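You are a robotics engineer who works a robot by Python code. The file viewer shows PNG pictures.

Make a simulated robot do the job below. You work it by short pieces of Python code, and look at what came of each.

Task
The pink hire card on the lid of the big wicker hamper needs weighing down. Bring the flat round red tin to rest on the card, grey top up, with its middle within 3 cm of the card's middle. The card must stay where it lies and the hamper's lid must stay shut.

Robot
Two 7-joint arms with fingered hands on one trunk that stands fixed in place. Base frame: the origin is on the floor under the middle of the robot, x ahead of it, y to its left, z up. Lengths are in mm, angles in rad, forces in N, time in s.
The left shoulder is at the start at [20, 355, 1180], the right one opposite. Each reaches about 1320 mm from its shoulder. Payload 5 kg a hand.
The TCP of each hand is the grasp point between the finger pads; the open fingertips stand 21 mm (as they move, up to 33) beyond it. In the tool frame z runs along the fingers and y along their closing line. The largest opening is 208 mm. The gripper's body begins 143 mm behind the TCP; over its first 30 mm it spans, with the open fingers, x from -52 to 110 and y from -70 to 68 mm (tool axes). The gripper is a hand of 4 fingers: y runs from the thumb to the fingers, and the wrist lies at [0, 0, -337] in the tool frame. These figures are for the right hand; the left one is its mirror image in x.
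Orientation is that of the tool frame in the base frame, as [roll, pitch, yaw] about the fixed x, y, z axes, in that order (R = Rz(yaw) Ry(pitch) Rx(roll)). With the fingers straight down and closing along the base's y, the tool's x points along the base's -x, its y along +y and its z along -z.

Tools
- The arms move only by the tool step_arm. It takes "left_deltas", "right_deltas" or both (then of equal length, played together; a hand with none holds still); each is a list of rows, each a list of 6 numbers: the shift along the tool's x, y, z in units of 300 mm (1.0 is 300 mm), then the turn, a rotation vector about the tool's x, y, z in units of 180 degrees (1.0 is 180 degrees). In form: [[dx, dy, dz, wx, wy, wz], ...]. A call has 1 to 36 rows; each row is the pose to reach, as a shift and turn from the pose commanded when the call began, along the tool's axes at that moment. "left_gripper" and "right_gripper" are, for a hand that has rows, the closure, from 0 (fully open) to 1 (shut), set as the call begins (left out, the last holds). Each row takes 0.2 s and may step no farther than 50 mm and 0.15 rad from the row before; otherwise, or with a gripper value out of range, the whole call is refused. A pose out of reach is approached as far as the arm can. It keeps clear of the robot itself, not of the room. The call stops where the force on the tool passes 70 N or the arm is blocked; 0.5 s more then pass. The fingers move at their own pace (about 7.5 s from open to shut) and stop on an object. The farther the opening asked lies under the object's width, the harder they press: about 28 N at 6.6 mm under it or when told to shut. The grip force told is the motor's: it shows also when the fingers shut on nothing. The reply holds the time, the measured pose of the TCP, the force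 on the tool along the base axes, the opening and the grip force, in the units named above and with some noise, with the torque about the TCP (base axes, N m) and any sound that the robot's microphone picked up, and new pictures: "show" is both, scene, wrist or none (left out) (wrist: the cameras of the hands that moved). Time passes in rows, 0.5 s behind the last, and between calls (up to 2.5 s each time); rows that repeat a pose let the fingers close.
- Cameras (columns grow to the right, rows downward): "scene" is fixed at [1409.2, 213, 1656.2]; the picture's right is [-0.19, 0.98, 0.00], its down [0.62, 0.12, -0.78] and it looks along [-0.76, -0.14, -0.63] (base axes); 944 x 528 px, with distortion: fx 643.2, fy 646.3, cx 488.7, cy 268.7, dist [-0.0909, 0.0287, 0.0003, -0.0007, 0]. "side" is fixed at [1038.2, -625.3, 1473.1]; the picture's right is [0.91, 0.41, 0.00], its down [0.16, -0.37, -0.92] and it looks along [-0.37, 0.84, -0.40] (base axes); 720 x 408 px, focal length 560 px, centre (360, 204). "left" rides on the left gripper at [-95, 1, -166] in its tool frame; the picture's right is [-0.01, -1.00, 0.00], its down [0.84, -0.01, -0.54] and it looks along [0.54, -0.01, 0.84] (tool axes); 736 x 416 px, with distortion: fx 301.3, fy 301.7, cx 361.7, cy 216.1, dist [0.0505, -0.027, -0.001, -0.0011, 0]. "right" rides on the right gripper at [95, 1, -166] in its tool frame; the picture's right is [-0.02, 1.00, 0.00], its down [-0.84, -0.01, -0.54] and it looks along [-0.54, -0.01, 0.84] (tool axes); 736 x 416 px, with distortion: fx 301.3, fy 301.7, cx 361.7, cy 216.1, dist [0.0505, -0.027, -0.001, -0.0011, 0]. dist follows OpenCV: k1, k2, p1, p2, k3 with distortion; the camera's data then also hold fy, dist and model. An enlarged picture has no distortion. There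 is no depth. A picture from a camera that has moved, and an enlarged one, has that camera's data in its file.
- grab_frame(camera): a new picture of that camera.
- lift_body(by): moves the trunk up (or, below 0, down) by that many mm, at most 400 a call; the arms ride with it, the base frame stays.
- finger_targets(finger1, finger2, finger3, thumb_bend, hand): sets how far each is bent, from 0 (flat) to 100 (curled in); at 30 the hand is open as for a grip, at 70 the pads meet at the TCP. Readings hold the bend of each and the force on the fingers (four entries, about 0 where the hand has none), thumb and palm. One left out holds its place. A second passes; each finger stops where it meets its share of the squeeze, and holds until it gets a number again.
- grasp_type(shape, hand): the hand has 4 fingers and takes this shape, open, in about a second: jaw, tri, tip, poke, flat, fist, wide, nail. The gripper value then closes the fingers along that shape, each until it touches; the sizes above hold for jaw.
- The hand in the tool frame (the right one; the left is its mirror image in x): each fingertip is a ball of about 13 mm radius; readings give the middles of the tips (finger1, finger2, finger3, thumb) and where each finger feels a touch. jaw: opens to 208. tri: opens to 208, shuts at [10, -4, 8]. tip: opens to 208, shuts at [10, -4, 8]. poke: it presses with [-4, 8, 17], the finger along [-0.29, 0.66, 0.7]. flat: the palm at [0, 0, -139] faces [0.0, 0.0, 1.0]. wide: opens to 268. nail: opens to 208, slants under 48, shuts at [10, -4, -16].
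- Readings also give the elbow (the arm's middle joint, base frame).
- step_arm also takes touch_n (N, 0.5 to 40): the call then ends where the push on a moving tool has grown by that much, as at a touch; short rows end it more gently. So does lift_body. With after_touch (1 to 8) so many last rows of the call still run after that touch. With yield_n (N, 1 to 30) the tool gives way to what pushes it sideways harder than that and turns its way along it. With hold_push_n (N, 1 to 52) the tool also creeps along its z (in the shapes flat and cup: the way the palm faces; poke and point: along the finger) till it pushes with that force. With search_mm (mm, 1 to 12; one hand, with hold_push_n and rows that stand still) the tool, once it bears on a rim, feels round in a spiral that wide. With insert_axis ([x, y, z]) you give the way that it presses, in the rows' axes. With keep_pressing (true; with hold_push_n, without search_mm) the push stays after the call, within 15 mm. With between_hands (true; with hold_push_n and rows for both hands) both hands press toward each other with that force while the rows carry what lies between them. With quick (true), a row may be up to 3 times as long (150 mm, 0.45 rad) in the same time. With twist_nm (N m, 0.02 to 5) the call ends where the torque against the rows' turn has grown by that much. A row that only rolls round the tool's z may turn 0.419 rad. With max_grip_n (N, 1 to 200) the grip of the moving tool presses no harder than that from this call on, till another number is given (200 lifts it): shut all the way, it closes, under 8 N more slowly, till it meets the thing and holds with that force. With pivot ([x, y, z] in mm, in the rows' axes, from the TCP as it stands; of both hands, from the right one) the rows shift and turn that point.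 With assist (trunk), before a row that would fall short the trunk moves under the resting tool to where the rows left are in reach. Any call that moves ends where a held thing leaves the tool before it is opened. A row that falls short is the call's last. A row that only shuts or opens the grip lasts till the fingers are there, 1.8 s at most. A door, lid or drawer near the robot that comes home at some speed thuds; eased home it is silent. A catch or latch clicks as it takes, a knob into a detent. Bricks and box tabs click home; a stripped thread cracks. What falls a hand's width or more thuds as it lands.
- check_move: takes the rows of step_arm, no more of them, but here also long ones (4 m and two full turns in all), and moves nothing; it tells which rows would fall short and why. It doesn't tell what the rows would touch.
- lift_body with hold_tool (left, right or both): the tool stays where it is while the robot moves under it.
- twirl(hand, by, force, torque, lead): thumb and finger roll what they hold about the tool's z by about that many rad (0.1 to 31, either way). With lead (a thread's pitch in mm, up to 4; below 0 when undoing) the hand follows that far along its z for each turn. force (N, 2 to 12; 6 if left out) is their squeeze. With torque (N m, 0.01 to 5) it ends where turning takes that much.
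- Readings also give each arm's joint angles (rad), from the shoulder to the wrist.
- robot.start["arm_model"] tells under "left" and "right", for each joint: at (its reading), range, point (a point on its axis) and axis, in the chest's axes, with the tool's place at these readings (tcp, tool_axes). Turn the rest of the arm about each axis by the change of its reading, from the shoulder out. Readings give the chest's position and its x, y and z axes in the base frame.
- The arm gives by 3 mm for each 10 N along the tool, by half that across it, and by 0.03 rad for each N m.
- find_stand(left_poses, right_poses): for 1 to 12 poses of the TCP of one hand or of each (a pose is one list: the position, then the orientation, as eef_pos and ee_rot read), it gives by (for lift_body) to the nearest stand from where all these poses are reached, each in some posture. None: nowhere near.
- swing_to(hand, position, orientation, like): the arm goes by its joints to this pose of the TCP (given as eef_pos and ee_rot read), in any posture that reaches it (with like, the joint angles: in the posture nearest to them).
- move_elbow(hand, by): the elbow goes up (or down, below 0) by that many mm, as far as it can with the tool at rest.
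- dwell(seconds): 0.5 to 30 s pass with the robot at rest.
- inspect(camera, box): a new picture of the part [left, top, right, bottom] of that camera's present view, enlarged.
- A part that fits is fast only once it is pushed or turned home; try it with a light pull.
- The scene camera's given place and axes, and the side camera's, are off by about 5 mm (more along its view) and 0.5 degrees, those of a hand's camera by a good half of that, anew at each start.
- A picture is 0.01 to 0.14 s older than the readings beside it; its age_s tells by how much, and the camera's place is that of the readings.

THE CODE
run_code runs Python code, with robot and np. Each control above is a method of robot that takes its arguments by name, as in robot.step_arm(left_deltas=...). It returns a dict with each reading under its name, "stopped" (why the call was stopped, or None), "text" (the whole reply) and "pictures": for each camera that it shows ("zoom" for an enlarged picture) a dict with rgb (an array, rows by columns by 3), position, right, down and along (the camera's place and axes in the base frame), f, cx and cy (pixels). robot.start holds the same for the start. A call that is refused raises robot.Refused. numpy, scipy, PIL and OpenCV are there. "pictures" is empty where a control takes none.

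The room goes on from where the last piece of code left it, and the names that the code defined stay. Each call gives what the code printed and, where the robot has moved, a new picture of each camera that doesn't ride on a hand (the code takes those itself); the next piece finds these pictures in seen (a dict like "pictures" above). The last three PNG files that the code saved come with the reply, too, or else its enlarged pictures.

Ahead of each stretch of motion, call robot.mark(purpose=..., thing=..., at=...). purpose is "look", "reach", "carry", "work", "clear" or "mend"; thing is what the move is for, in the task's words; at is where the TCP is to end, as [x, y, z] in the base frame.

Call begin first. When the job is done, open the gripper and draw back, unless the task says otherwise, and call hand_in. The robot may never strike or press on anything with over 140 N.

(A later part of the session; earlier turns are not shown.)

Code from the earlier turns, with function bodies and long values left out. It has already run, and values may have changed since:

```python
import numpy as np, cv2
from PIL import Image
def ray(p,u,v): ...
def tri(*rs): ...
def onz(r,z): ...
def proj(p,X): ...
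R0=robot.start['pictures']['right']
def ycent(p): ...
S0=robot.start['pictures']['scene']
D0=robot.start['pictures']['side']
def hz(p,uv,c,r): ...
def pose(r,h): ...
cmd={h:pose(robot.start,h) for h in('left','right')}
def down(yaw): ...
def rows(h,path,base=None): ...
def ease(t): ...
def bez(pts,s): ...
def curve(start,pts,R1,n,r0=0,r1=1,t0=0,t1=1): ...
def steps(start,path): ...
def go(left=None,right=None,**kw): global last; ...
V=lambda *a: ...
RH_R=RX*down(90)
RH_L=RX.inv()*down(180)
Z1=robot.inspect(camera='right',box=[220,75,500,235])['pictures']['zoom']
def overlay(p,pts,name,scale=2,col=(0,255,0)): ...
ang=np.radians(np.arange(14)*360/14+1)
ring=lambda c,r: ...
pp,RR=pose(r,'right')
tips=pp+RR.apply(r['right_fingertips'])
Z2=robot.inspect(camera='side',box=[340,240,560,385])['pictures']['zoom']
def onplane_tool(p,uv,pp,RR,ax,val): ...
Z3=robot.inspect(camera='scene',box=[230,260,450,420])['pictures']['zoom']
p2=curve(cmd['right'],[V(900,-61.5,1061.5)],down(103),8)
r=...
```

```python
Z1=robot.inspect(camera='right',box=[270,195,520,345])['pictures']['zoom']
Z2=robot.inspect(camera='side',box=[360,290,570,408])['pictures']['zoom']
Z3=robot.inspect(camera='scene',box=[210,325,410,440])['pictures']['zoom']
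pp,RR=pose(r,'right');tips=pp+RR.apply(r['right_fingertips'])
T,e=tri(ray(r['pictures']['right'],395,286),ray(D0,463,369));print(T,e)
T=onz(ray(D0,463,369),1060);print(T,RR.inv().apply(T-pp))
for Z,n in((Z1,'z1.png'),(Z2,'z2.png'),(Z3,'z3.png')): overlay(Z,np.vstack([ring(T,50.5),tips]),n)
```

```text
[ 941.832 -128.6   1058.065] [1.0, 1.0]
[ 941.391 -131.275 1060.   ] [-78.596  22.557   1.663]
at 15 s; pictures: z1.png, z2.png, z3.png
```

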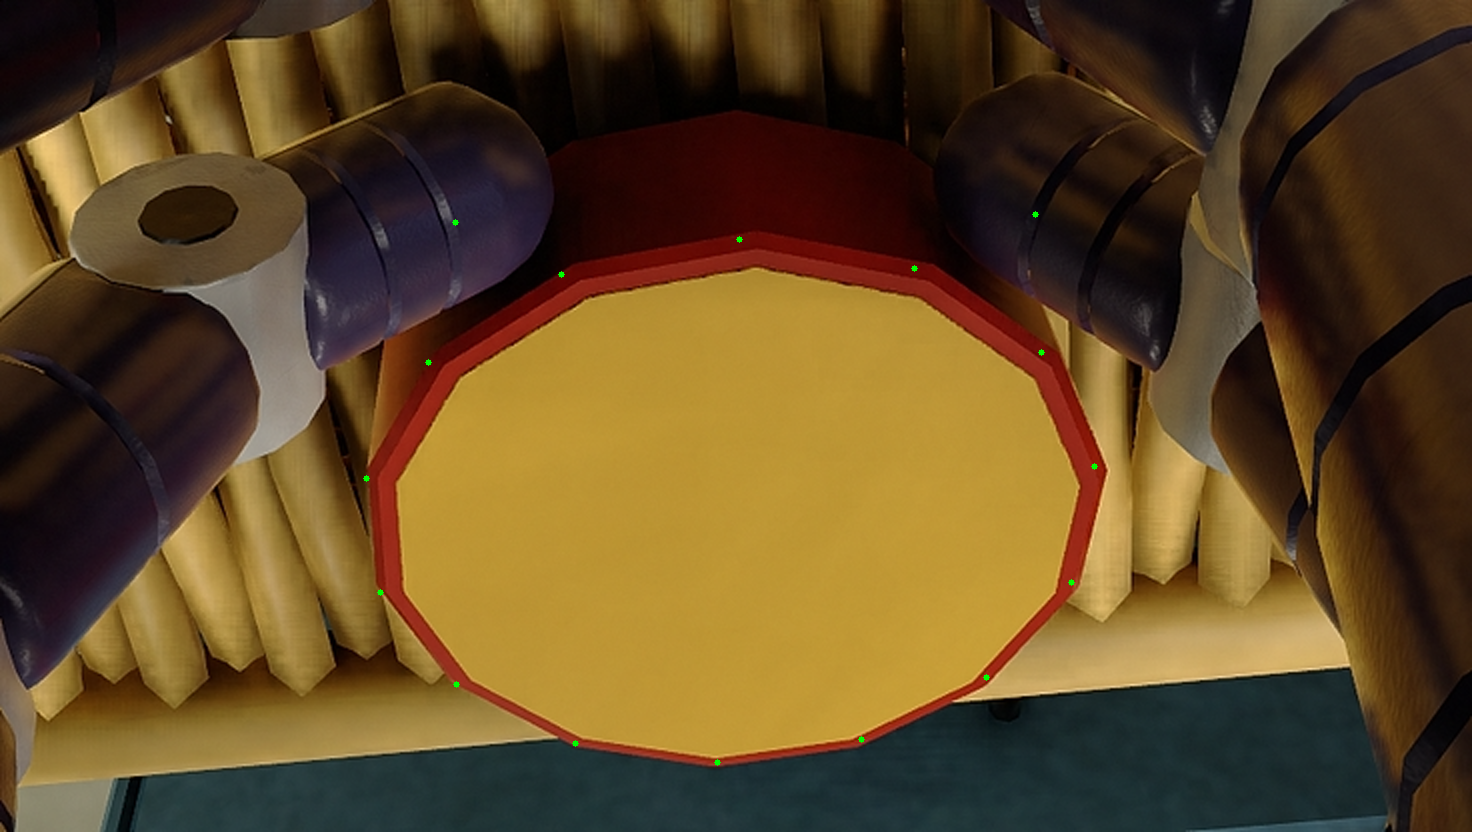

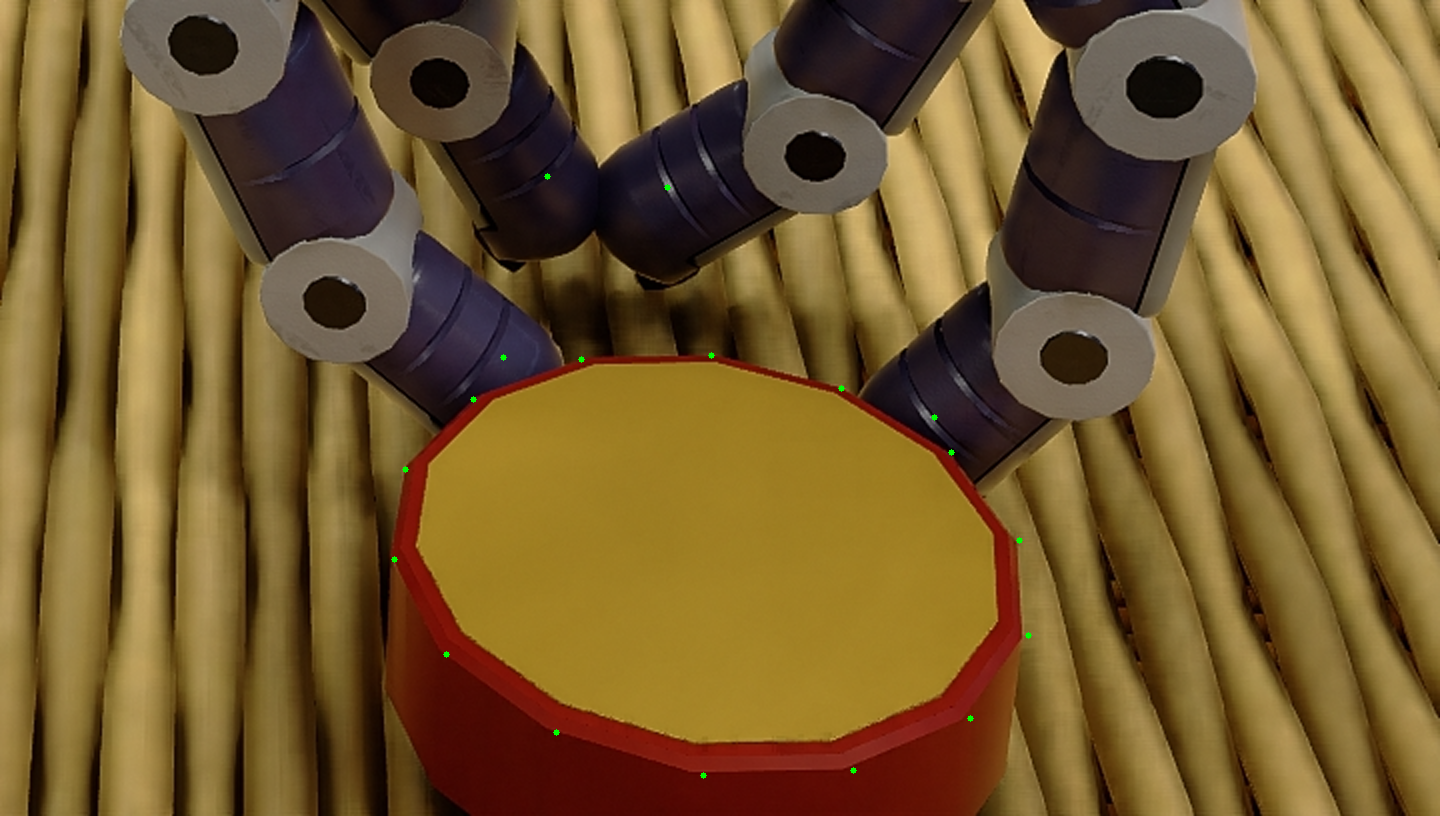

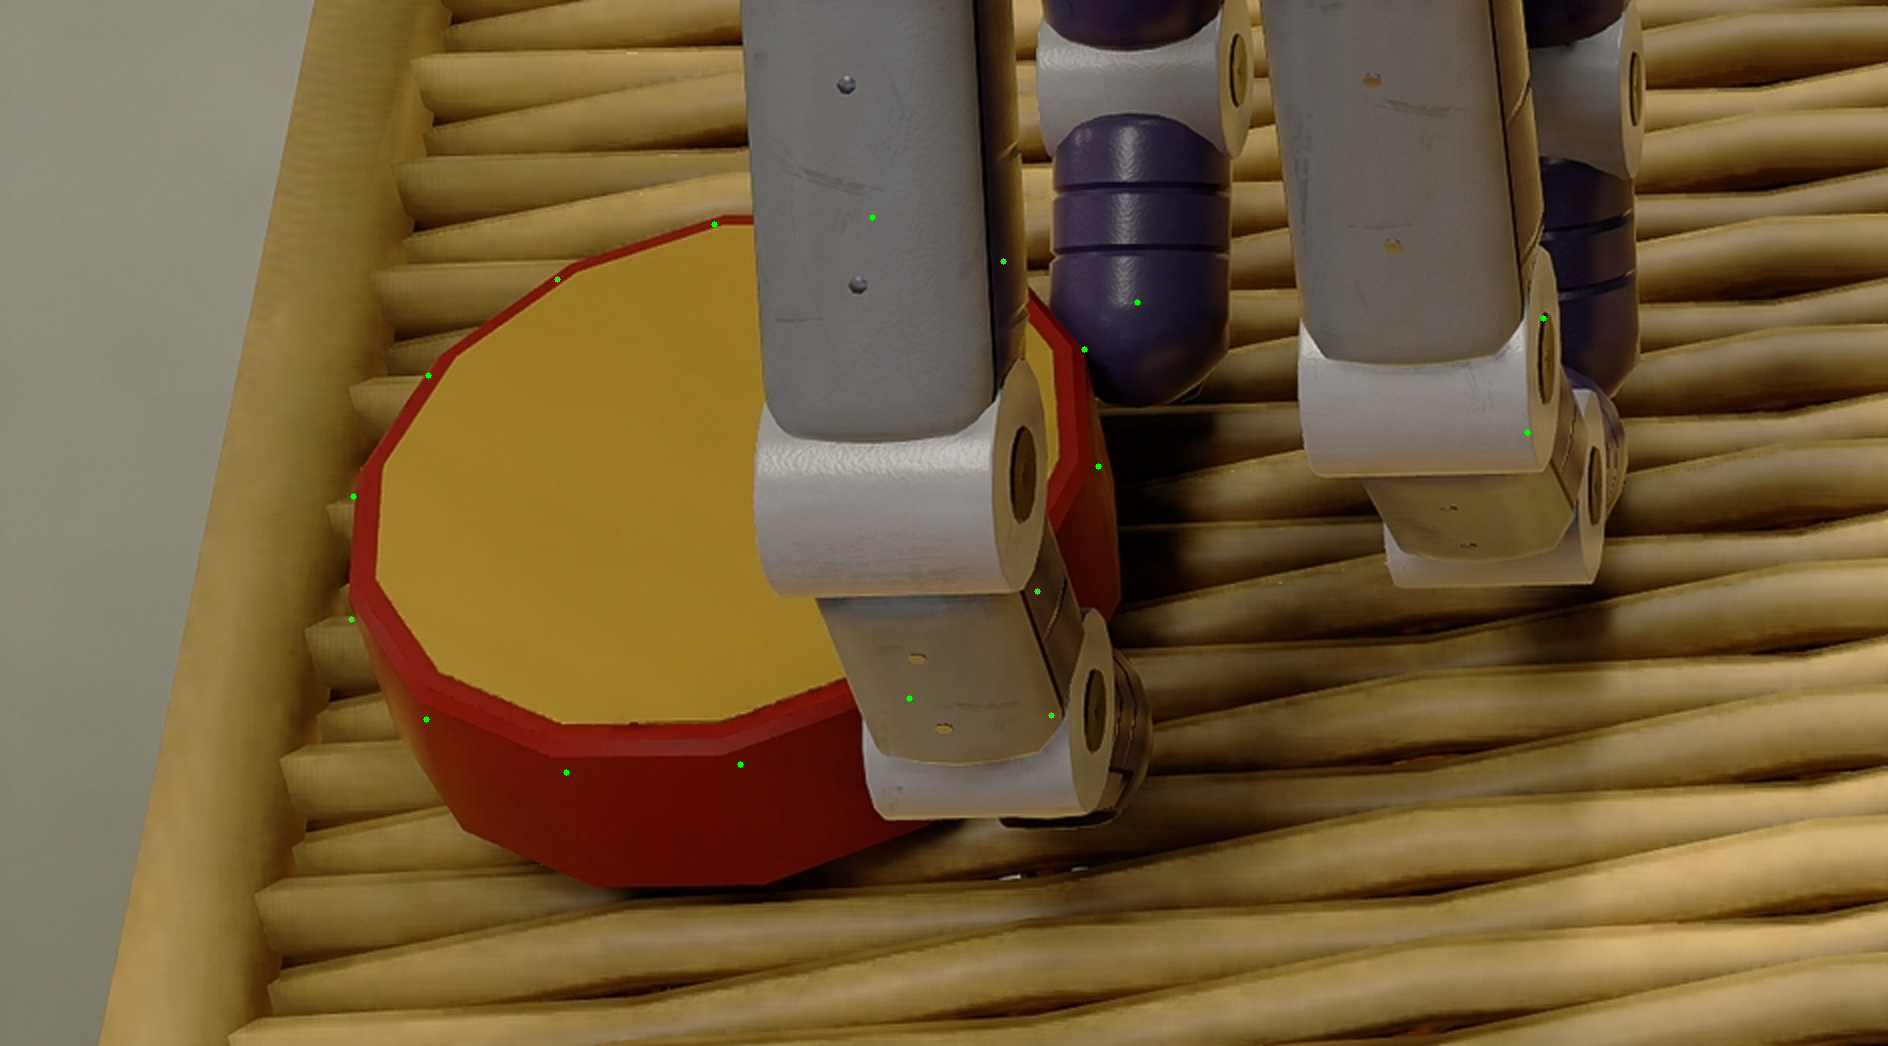

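```python
g=robot.grab_frame(camera='right');print(g['text'])
T=V(940.8,-131,1060)
p3=curve(cmd['right'],[V(895,-50,1120),V(905,-70,1125),V(940,-131,1125),V(940,-132,1105)],down(103),22)
print(steps(cmd['right'],p3));print(np.array([p for p,_ in p3]))
print(robot.check_move(right_deltas=rows('right',p3+[(V(940,-132,1061),down(103))]))['text'])
```

```text
taken
(np.float64(9.669897881983461), 2.220446049250313e-16)
[[ 899.883  -61.23  1062.895]
 [ 899.583  -60.532 1066.778]
 [ 899.222  -59.657 1072.566]
 [ 898.963  -58.945 1079.58 ]
 [ 898.996  -58.773 1087.139]
 [ 899.514  -59.51  1094.632]
 [ 900.686  -61.473 1101.564]
 [ 902.633  -64.876 1107.579]
 [ 905.4    -69.788 1112.46 ]
 [ 908.943  -76.116 1116.111]
 [ 913.125  -83.594 1118.531]
 [ 917.72   -91.809 1119.791]
 [ 922.441 -100.245 1120.004]
 [ 926.977 -108.348 1119.315]
 [ 931.034 -115.602 1117.886]
 [ 934.383 -121.606 1115.9  ]
 [ 936.894 -126.136 1113.561]
 [ 938.56  -129.178 1111.097]
 [ 939.491 -130.923 1108.756]
 [ 939.889 -131.717 1106.799]
 [ 939.992 -131.963 1105.477]
 [ 940.    -132.    1105.   ]]
every row is in reach
right fingertips at the last pose, as now bent (base frame): [[948.0, -100.0, 1052.0], [1006.0, -146.0, 1052.0], [935.0, -163.0, 1053.0], [926.0, -105.0, 1052.0]]
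at 17 s; pictures: scene, side
```

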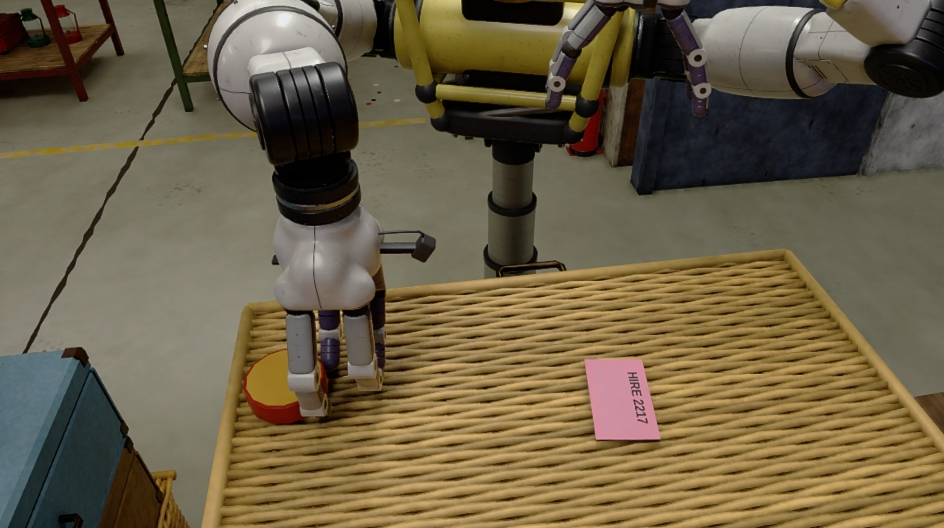

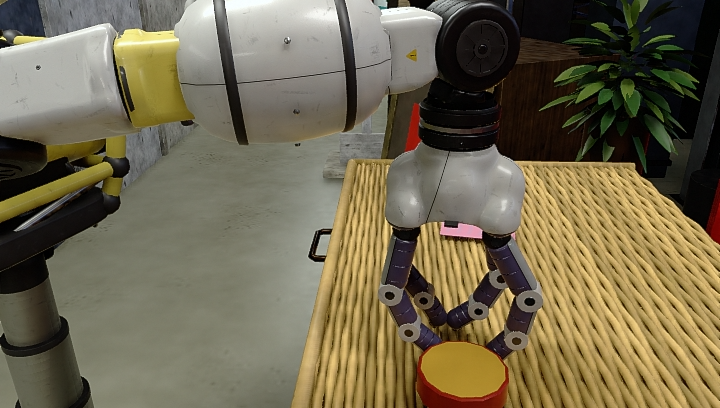

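```python
def brief(r,hs=('left','right')):
    print('t',r['time'],'stopped:',r['stopped'])
    for l in r['text'].split('\n'):
        if l.startswith(('time','trunk','chest axes')) or '_shape' in l: continue
        if l.startswith(('left','right')) and not l.startswith(tuple(hs)): continue
        print(l)
def go(left=None,right=None,both=False,**kw):
    global last
    if left: kw['left_deltas']=rows('left',left)
    if right: kw['right_deltas']=rows('right',right)
    last=r=robot.step_arm(**kw)
    hs=[]
    for h,p in(('left',left),('right',right)):
        if p: cmd[h]=p[-1] if not r['stopped'] else pose(r,h)
        if p or both: hs.append(h)
    brief(r,hs); return r
robot.mark(purpose='mend',thing='flat round red tin',at=[940,-132,1061])
p3=curve(cmd['right'],[V(895,-50,1120),V(905,-70,1125),V(939.5,-132,1125),V(939.5,-132.5,1102)],down(103),20)
r=go(right=p3,right_gripper=0.44)
Z1=robot.inspect(camera='right',box=[220,85,500,245])['pictures']['zoom']
Z2=robot.inspect(camera='side',box=[360,290,570,408])['pictures']['zoom']
pp,RR=pose(r,'right');tips=pp+RR.apply(r['right_fingertips'])
for Z,n in((Z1,'z1.png'),(Z2,'z2.png')): overlay(Z,np.vstack([ring(T,50.5),tips]),n)
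```

```text
t 21.1 stopped: None
right_eef_pos: [940.8, -131.2, 1101.7]
right_ee_rot: [-3.139, -0.006, 1.795]
right_wrist_force: [0.4, 0.3, 0.8]
right_moment: [-0.04, -0.01, 0.01]
right_grip_width: 115.9
right_grasp_force: 0.0
right_bend: [47.0, 48.0, 48.0, 48.0]
right_finger forces: [0.0, 0.0, 0.0, 0.0, 0.1, 0.1]
right_fingertips: [[29.0, 71.2, 9.3], [-29.2, 69.8, 7.4], [-29.1, -70.5, 8.0], [29.2, -71.1, 7.7]]
right_joint angles: [1.888, -0.138, -1.997, 0.209, 2.096, -1.785, 0.112]
right_elbow: [502.2, -253.8, 1321.3]
right joints allow a turn about the tool's z of: [2.967, -3.142]
chest position: [1.5, 0.0, 1180.2]
at 21 s; pictures: scene, side, z1.png, z2.png
```

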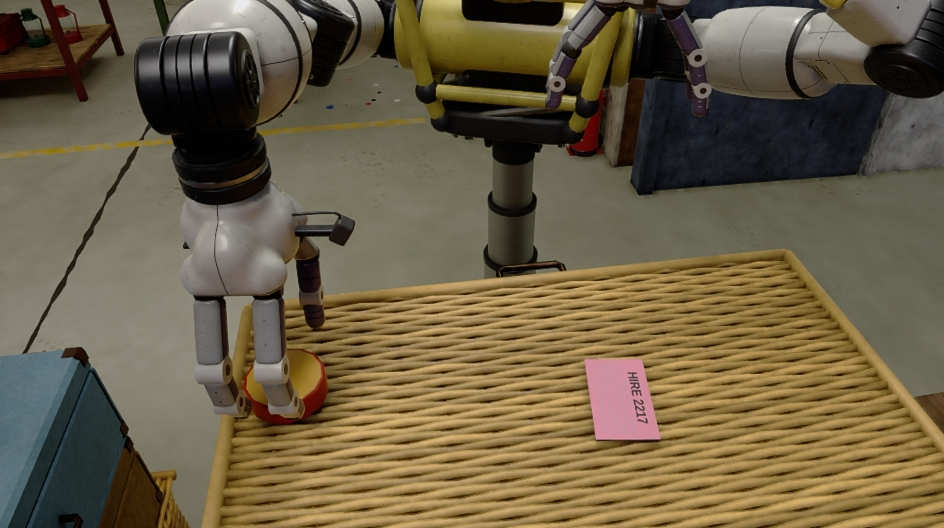

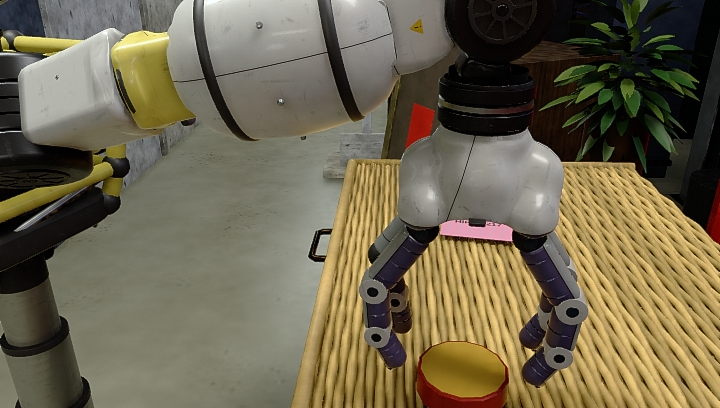

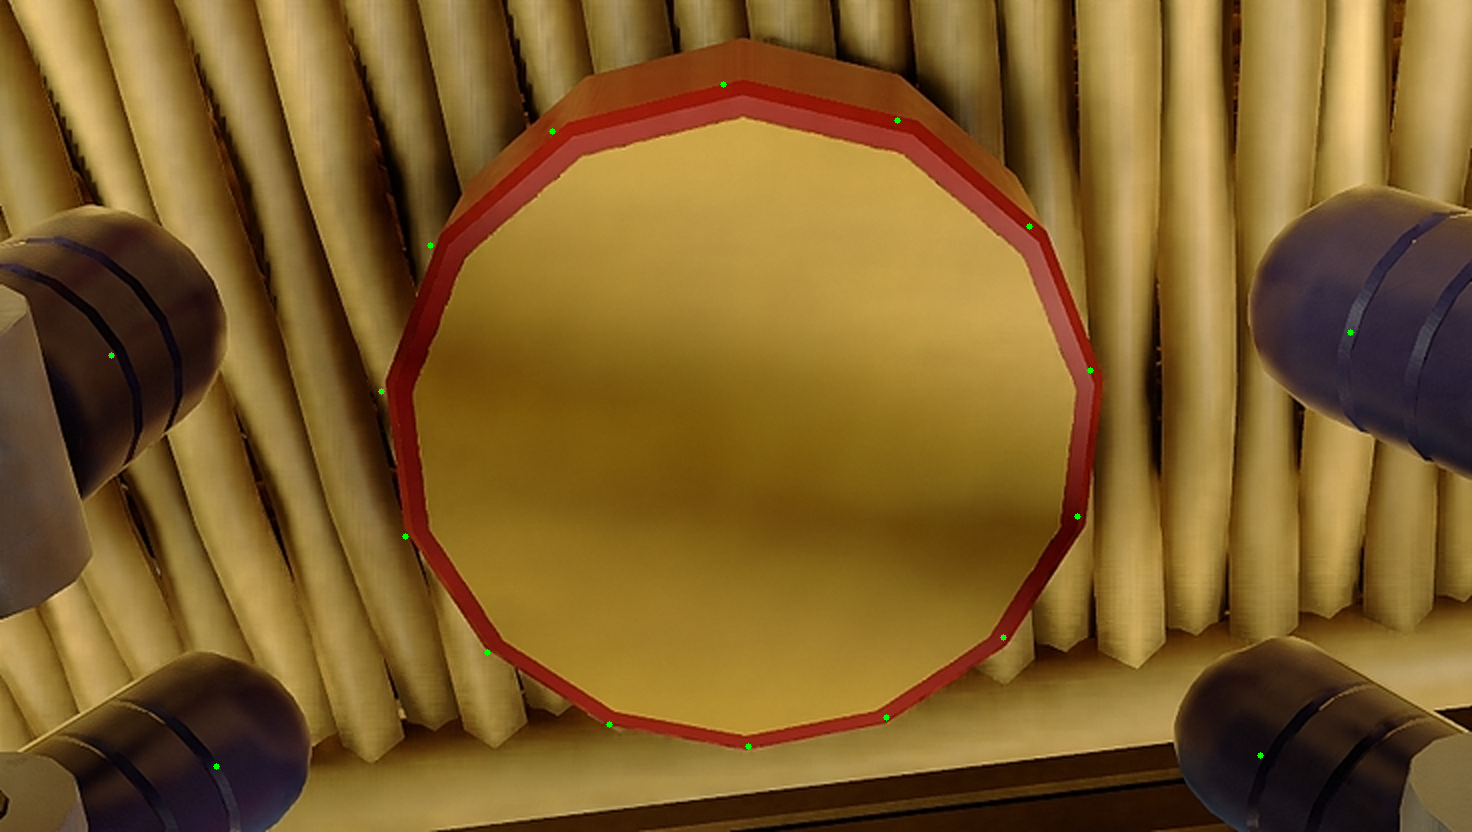

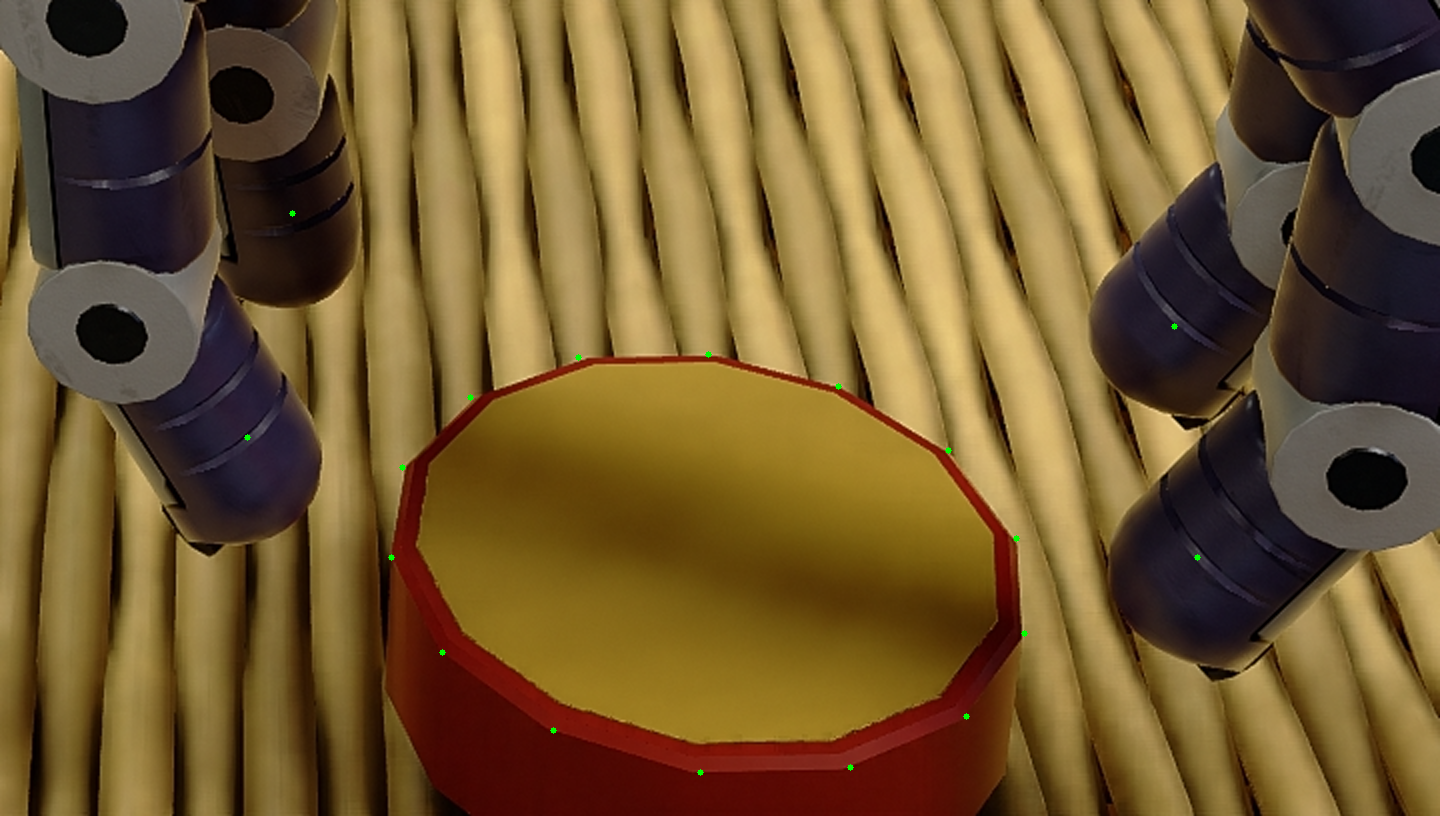

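```python
robot.mark(purpose='reach',thing='flat round red tin',at=[941,-131,1061])
r=go(right=curve(cmd['right'],[V(940.3,-132.5,1060.5)],down(103),6),touch_n=5)
if not r['stopped']:
    r=go(right=[cmd['right']]*2,right_gripper=1-87/208,show='wrist')
    Image.fromarray(r['pictures']['right']['rgb']).save('w2.png')
```

```text
t 23.5 stopped: None
right_eef_pos: [941.9, -132.3, 1060.5]
right_ee_rot: [-3.14, -0.001, 1.794]
right_wrist_force: [-0.5, -0.5, -0.1]
right_moment: [0.03, 0.0, 0.02]
right_grip_width: 115.9
right_grasp_force: 0.1
right_bend: [47.0, 48.0, 48.0, 48.0]
right_finger forces: [0.1, 0.1, 0.1, 0.0, 0.0, 0.1]
right_fingertips: [[29.0, 71.2, 9.3], [-29.2, 69.8, 7.4], [-29.1, -70.5, 8.0], [29.2, -71.1, 7.7]]
right_joint angles: [1.885, -0.042, -1.972, 0.429, 2.073, -1.693, 0.216]
right_elbow: [510.1, -302.0, 1322.0]
right joints allow a turn about the tool's z of: [2.793, -3.142]
chest position: [1.3, -0.4, 1180.2]
t 24.8 stopped: None
right_eef_pos: [942.0, -132.0, 1060.1]
right_ee_rot: [-3.14, -0.001, 1.794]
right_wrist_force: [0.7, 0.0, -0.1]
right_mean force: [-0.03, -0.09, -0.01]
right_moment: [0.01, 0.02, -0.02]
right_grip_width: 86.6
right_grasp_force: 0.1
right_bend: [53.0, 53.0, 53.0, 53.0]
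right_finger forces: [0.0, 0.1, 0.0, 0.0, 0.1, 0.0]
right_fingertips: [[28.8, 56.4, 8.9], [-28.7, 56.4, 9.0], [-28.9, -56.5, 8.4], [28.8, -55.5, 8.3]]
right_joint angles: [1.885, -0.04, -1.97, 0.431, 2.073, -1.693, 0.216]
right_elbow: [510.1, -302.0, 1322.0]
right joints allow a turn about the tool's z of: [2.793, -3.142]
chest position: [1.5, -0.3, 1180.2]
at 25 s; pictures: scene, side, w2.png
```

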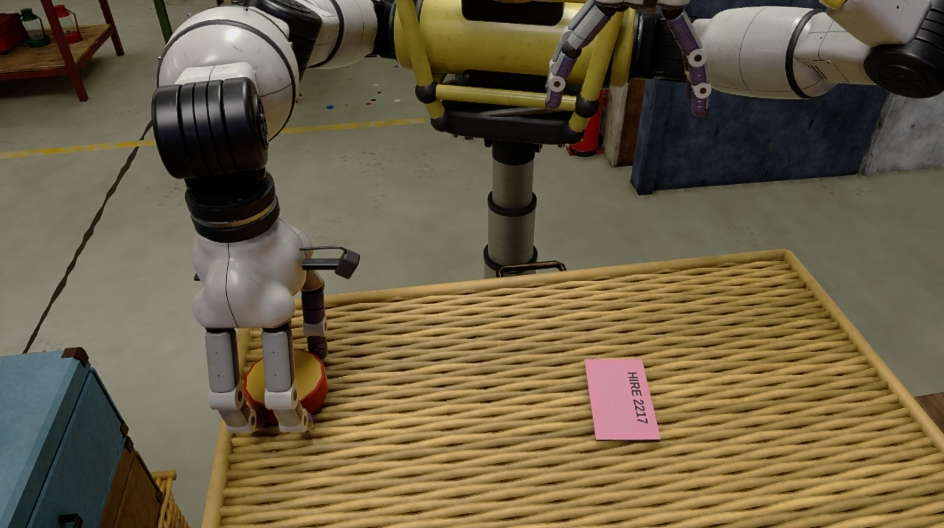

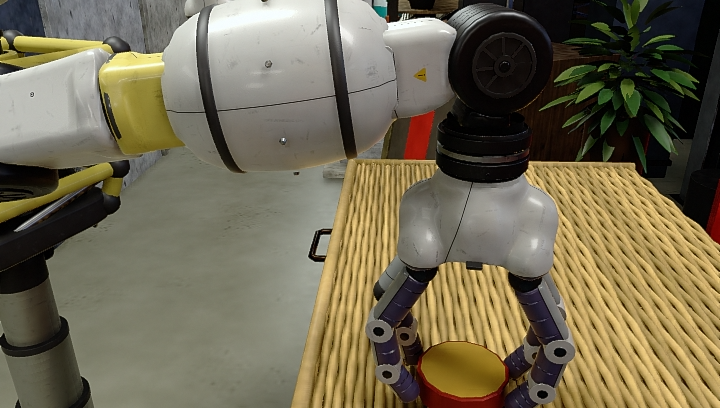

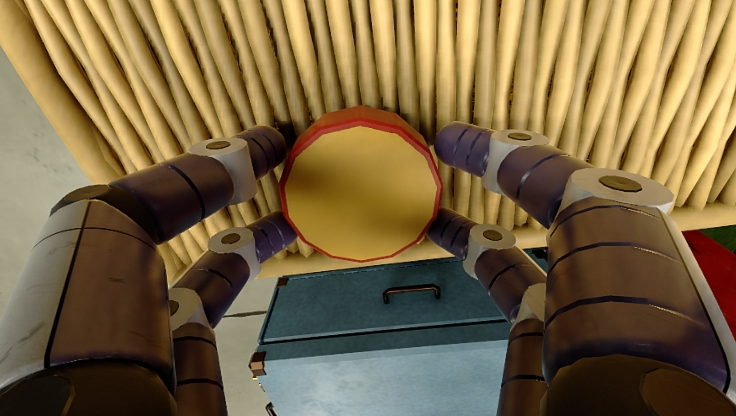

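```python
r=go(right=[cmd['right']]*2,right_gripper=1-79/208,show='wrist')
Image.fromarray(r['pictures']['right']['rgb']).save('w2.png')
```

```text
t 25.9 stopped: None
right_eef_pos: [942.0, -132.2, 1060.0]
right_ee_rot: [-3.138, -0.003, 1.794]
right_wrist_force: [1.4, -0.3, -0.4]
right_mean force: [0.58, -0.17, 0.12]
right_moment: [-0.02, 0.02, 0.03]
right_grip_width: 79.5
right_grasp_force: 4.6
right_bend: [55.0, 55.0, 55.0, 55.0]
right_finger forces: [7.3, 7.1, 7.4, 0.1, 5.8, 0.0]
right_fingertips: [[29.0, 52.4, 7.8], [-28.7, 51.2, 8.4], [-28.1, -51.7, 7.5], [29.6, -51.6, 7.7]]
right_touch: [[22.4, 43.2, 7.8], [-24.3, 43.2, 8.1], [-23.8, -44.0, 7.9], [23.5, -43.0, 8.2]]
right_joint angles: [1.885, -0.042, -1.97, 0.429, 2.073, -1.693, 0.215]
right_elbow: [510.1, -302.0, 1322.0]
right joints allow a turn about the tool's z of: [2.793, -3.142]
chest position: [1.5, -0.3, 1180.2]
at 26 s; pictures: scene, side, w2.png
```

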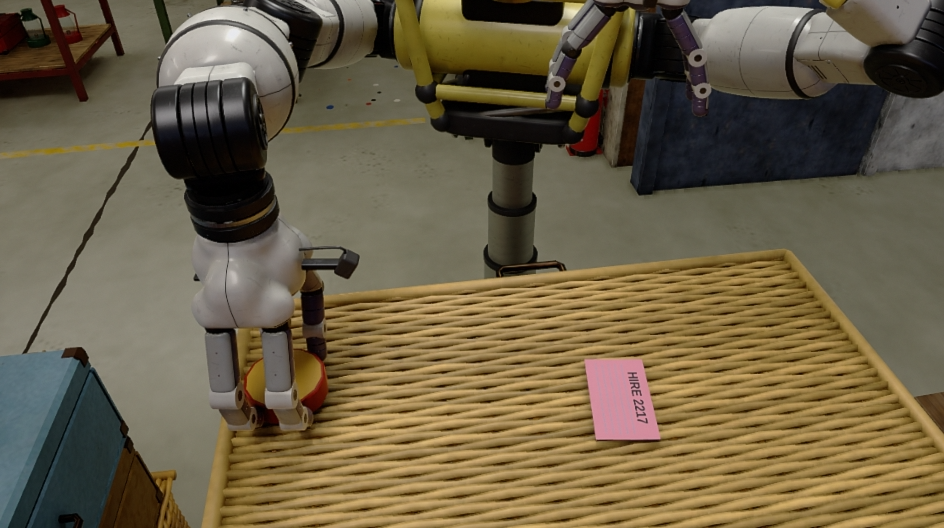

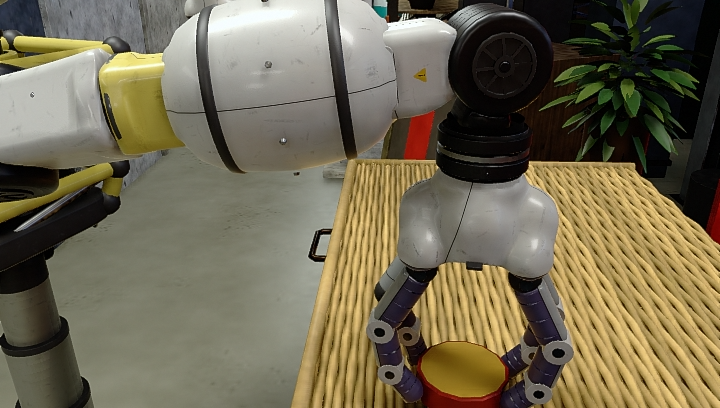

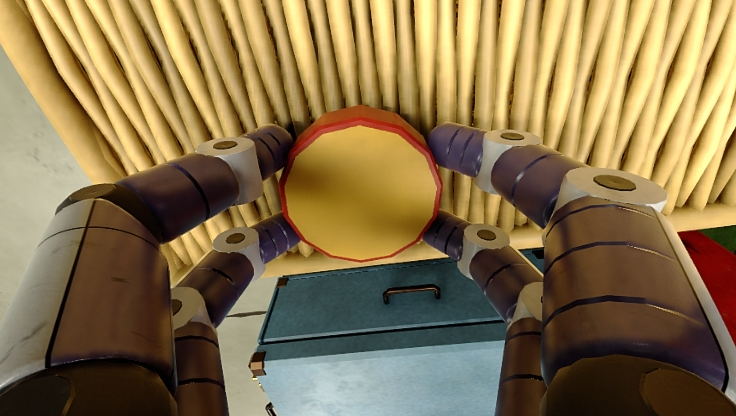

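```python
H=V(830,90,1230)
robot.mark(purpose='carry',thing='flat round red tin',at=list(H-V(0,15,0)))
lift=curve(cmd['right'],[V(940,-132,1080),V(928,-122,1105)],down(103),5)
pr=curve(lift[-1],[V(890,-90,1190),V(830,-10,1230),H-V(0,15,0)],RH_R,20)
pl=curve(cmd['left'],[V(600,290,1235),V(830,300,1230),H+V(0,80,0)],RH_L,20,r1=0.9)
print(steps(lift[-1],pr),steps(cmd['left'],pl))
ck=robot.check_move(right_deltas=rows('right',lift+pr),left_deltas=rows('left',[cmd['left']]*5+pl))['text'];print(ck)
if ck.startswith('every'):
    r=go(right=lift)
    ff=np.array(r['right_finger forces'])[[0,1,2,4]]
    if not r['stopped'] and ff.min()>3 and r['right_wrist_force'][2]>-6:
        r=go(right=pr,left=pl,left_gripper=0.44,show='wrist')
        Image.fromarray(r['pictures']['right']['rgb']).save('w2.png');Image.fromarray(r['pictures']['left']['rgb']).save('w3.png')
```

```text
(np.float64(20.24585380146643), 0.11837497047728864) (np.float64(40.66080594366883), 0.13063370229055352)
every row is in reach
left fingertips at the last pose, as now bent (base frame): [[858.0, 160.0, 1112.0], [800.0, 160.0, 1112.0], [800.0, 160.0, 1346.0], [858.0, 160.0, 1346.0]]
right fingertips at the last pose, as now bent (base frame): [[883.0, 83.0, 1258.0], [882.0, 83.0, 1200.0], [779.0, 83.0, 1201.0], [779.0, 83.0, 1260.0]]
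t 27.4 stopped: None
right_eef_pos: [930.2, -121.3, 1103.4]
right_ee_rot: [-3.14, -0.001, 1.794]
right_wrist_force: [-0.2, -0.3, -4.1]
right_moment: [0.03, -0.01, 0.0]
right_grip_width: 80.3
right_grasp_force: 4.2
right_bend: [55.0, 55.0, 54.0, 55.0]
right_finger forces: [3.1, 2.9, 3.1, 0.1, 2.3, 0.0]
right_fingertips: [[29.0, 52.4, 7.8], [-29.4, 51.4, 7.7], [-29.1, -53.8, 8.9], [29.6, -51.6, 7.7]]
right_touch: [[23.6, 42.9, 8.1], [-22.8, 42.8, 8.3], [-22.9, -43.3, 8.2], [24.0, -43.2, 8.1]]
right_joint angles: [1.923, -0.061, -1.936, 0.401, 2.059, -1.749, 0.22]
right_elbow: [503.3, -288.0, 1341.8]
right joints allow a turn about the tool's z of: [2.793, -3.142]
chest position: [1.7, -0.4, 1180.2]
at 27 s; pictures: scene, side
```

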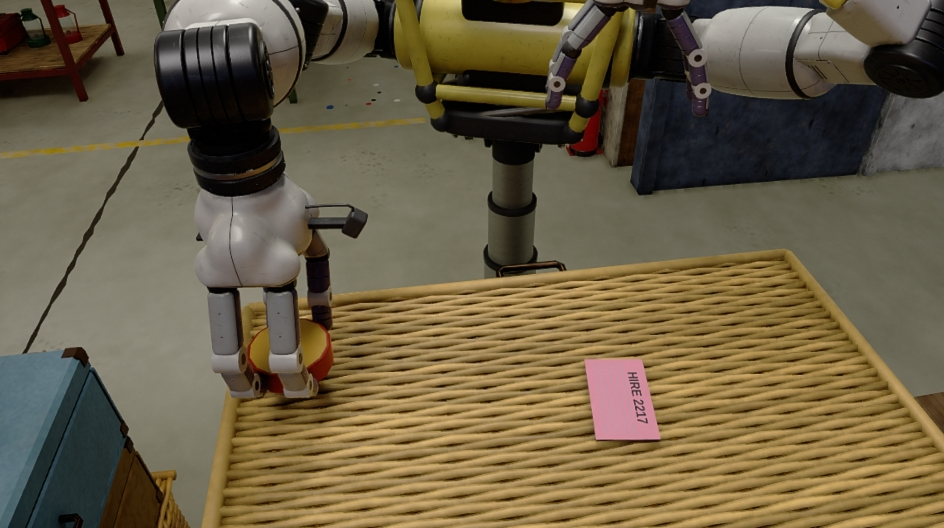

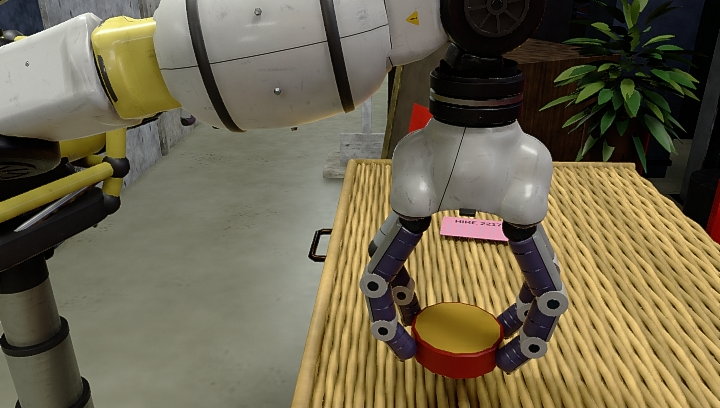

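```python
r=go(right=[cmd['right']]*3,right_gripper=1-75/208)
Z1=robot.inspect(camera='right',box=[200,95,520,275])['pictures']['zoom']
pp,RR=pose(r,'right');tips=pp+RR.apply(r['right_fingertips'])
def tring(pp,RR,z,c=(0,0),rad=50.5,ph=0):
    a=np.radians(np.arange(14)*360/14+ph); return pp+RR.apply(np.c_[c[0]+rad*np.cos(a),c[1]+rad*np.sin(a),np.full(14,z)])
overlay(Z1,np.vstack([tring(pp,RR,1),tips]),'z1.png')
```

```text
t 28.7 stopped: None
right_eef_pos: [930.0, -121.3, 1103.1]
right_ee_rot: [-3.138, -0.001, 1.794]
right_wrist_force: [-0.2, -1.9, -4.7]
right_mean force: [0.0, -0.1, -4.13]
right_moment: [0.0, 0.01, 0.02]
right_grip_width: 78.5
right_grasp_force: 14.7
right_bend: [55.0, 55.0, 55.0, 55.0]
right_finger forces: [11.7, 12.0, 12.4, 0.0, 11.9, 0.1]
right_fingertips: [[28.9, 51.2, 8.3], [-28.8, 50.6, 8.1], [-28.9, -52.0, 8.3], [29.9, -50.9, 7.7]]
right_touch: [[23.8, 42.5, 7.8], [-24.0, 42.7, 8.7], [-24.0, -43.6, 8.2], [24.4, -42.8, 8.4]]
right_joint angles: [1.922, -0.063, -1.936, 0.398, 2.059, -1.751, 0.218]
right_elbow: [502.7, -289.2, 1340.7]
right joints allow a turn about the tool's z of: [2.793, -3.142]
chest position: [1.6, -0.3, 1180.2]
at 29 s; pictures: scene, side, z1.png
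```

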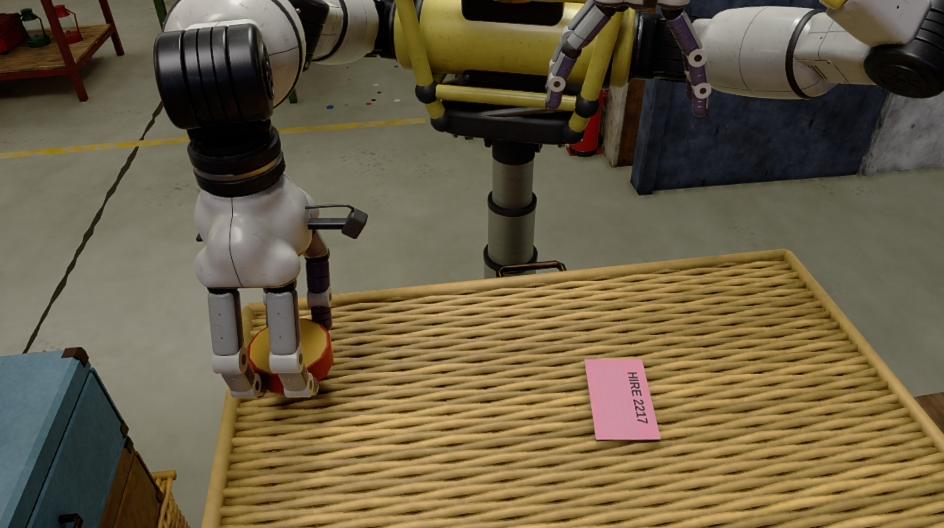

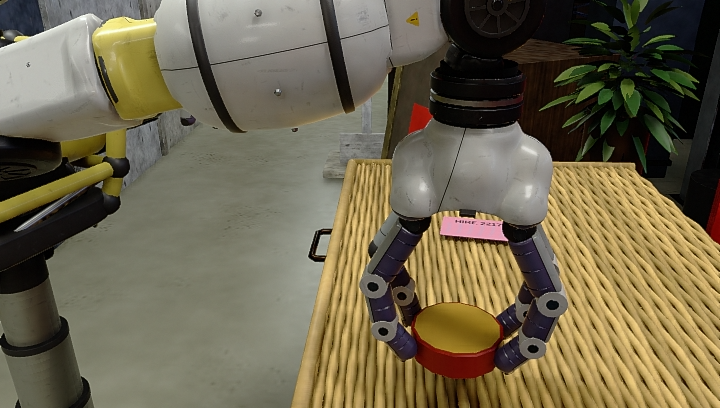

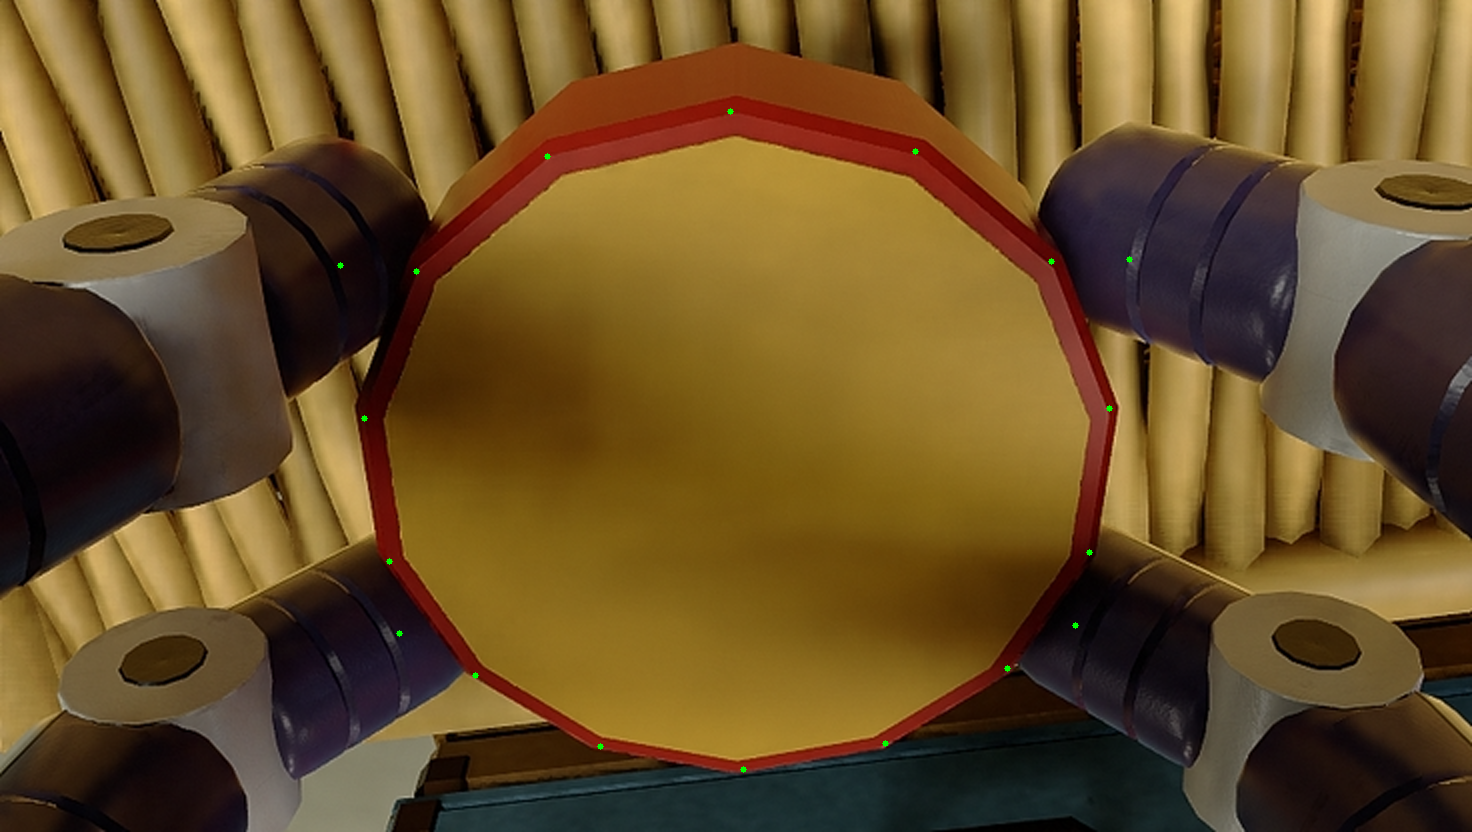

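```python
robot.mark(purpose='carry',thing='flat round red tin',at=list(H-V(0,15,0)))
r=go(right=pr,left=pl,left_gripper=0.44,show='wrist')
Image.fromarray(r['pictures']['right']['rgb']).save('w2.png');Image.fromarray(r['pictures']['left']['rgb']).save('w3.png')
```

```text
t 33.2 stopped: None
left_eef_pos: [828.2, 167.6, 1230.1]
left_ee_rot: [-1.572, 0.0, -3.141]
left_wrist_force: [0.6, -0.3, 0.0]
left_moment: [0.03, -0.01, 0.02]
left_grip_width: 116.3
left_grasp_force: 0.0
left_bend: [48.0, 48.0, 48.0, 48.0]
left_finger forces: [0.0, 0.0, 0.0, 0.0, 0.0, 0.0]
left_fingertips: [[-28.7, 71.6, 8.9], [29.1, 70.3, 8.4], [29.4, -71.1, 8.2], [-28.6, -71.2, 8.9]]
left_joint angles: [1.25, 0.709, -0.89, 1.307, -0.55, 1.159, -1.168]
left_elbow: [413.4, 665.0, 1073.1]
right_eef_pos: [831.0, 74.7, 1228.9]
right_ee_rot: [1.085, -1.566, -2.654]
right_wrist_force: [0.1, 0.7, -4.1]
right_moment: [-0.06, 0.02, -0.04]
right_grip_width: 78.1
right_grasp_force: 14.3
right_bend: [55.0, 55.0, 55.0, 55.0]
right_finger forces: [11.6, 12.7, 13.6, 0.0, 12.0, 0.0]
right_fingertips: [[28.9, 51.2, 8.3], [-28.8, 50.6, 8.1], [-28.9, -52.0, 8.3], [29.3, -50.6, 7.8]]
right_touch: [[24.0, 43.0, 8.3], [-24.0, 43.4, 8.2], [-24.3, -43.5, 7.0], [24.2, -43.1, 8.4]]
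right_joint angles: [1.302, 0.431, -0.995, 1.326, 2.447, -0.88, 0.48]
right_elbow: [485.1, -538.1, 1072.6]
left joints allow a turn about the tool's z of: [2.094, -4.887]
right joints allow a turn about the tool's z of: [2.618, -3.665]
chest position: [0.9, -0.6, 1180.2]
at 33 s; pictures: scene, side, w2.png, w3.png
```

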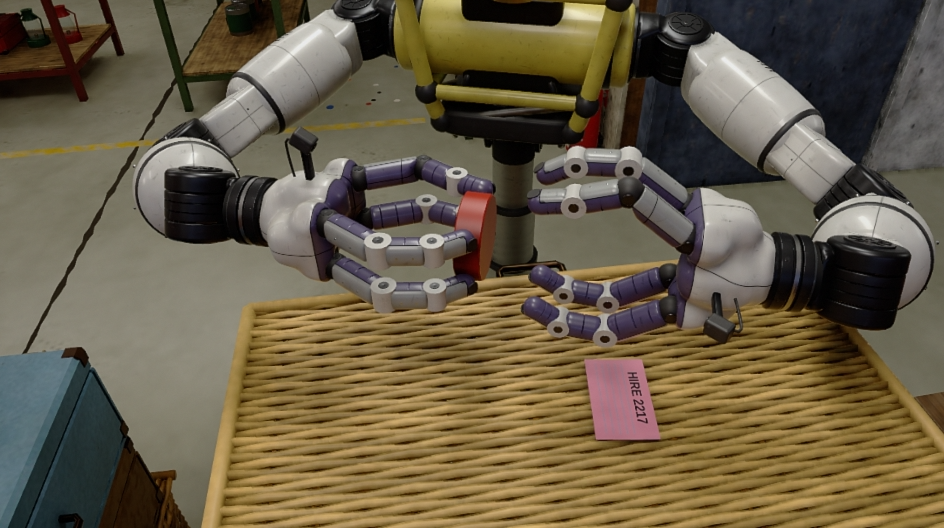

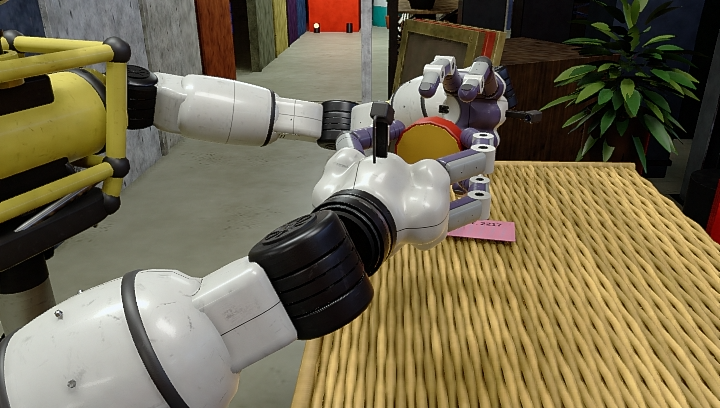

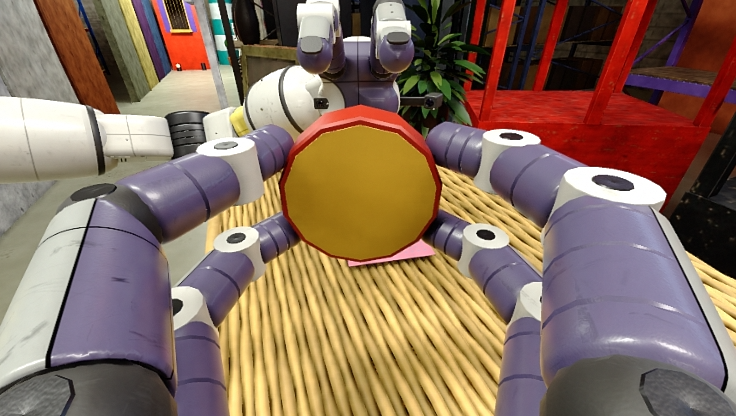

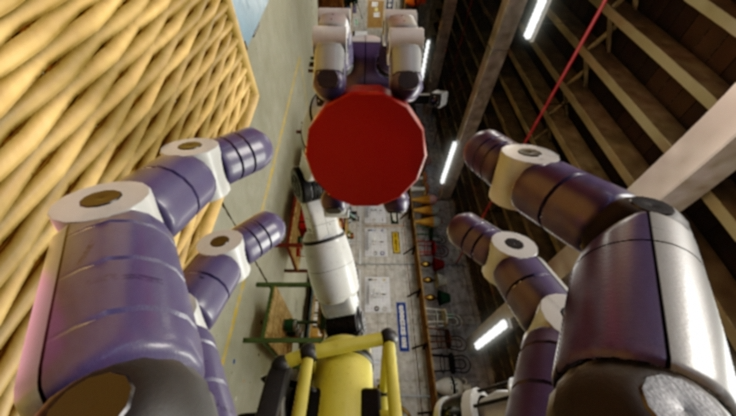

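```python
ZL=robot.inspect(camera='left',box=[250,75,490,220])['pictures']['zoom']
ZR=robot.inspect(camera='right',box=[200,95,520,275])['pictures']['zoom']
Image.fromarray(np.vstack([ZL['rgb'],ZR['rgb']])).save('faces.png')
xs=np.arange(300,1700,2.5);ys=np.arange(1000,-900,-2.5)
G=np.array([[x,y,1030] for x in xs[::-1] for y in ys],float)
outs=[]
for p in (S0,D0,R0,r['pictures']['right']):
    uv=proj(p,G).astype(np.float32); bad=((G-p['position'])@p['along'])/np.linalg.norm(G-p['position'],axis=1)<0.55; uv[bad]=-10
    uv=uv.reshape(len(xs),len(ys),2); outs.append(cv2.remap(p['rgb'],uv[...,0],uv[...,1],cv2.INTER_LINEAR))
Image.fromarray(np.vstack([np.hstack(outs[:2]),np.hstack(outs[2:])])).save('ortho.png')
Image.fromarray(cv2.resize(R0['rgb'],None,fx=2.5,fy=2.5,interpolation=cv2.INTER_CUBIC)).save('r0big.png')
```

```text
at 33 s; pictures: faces.png, ortho.png, r0big.png
```

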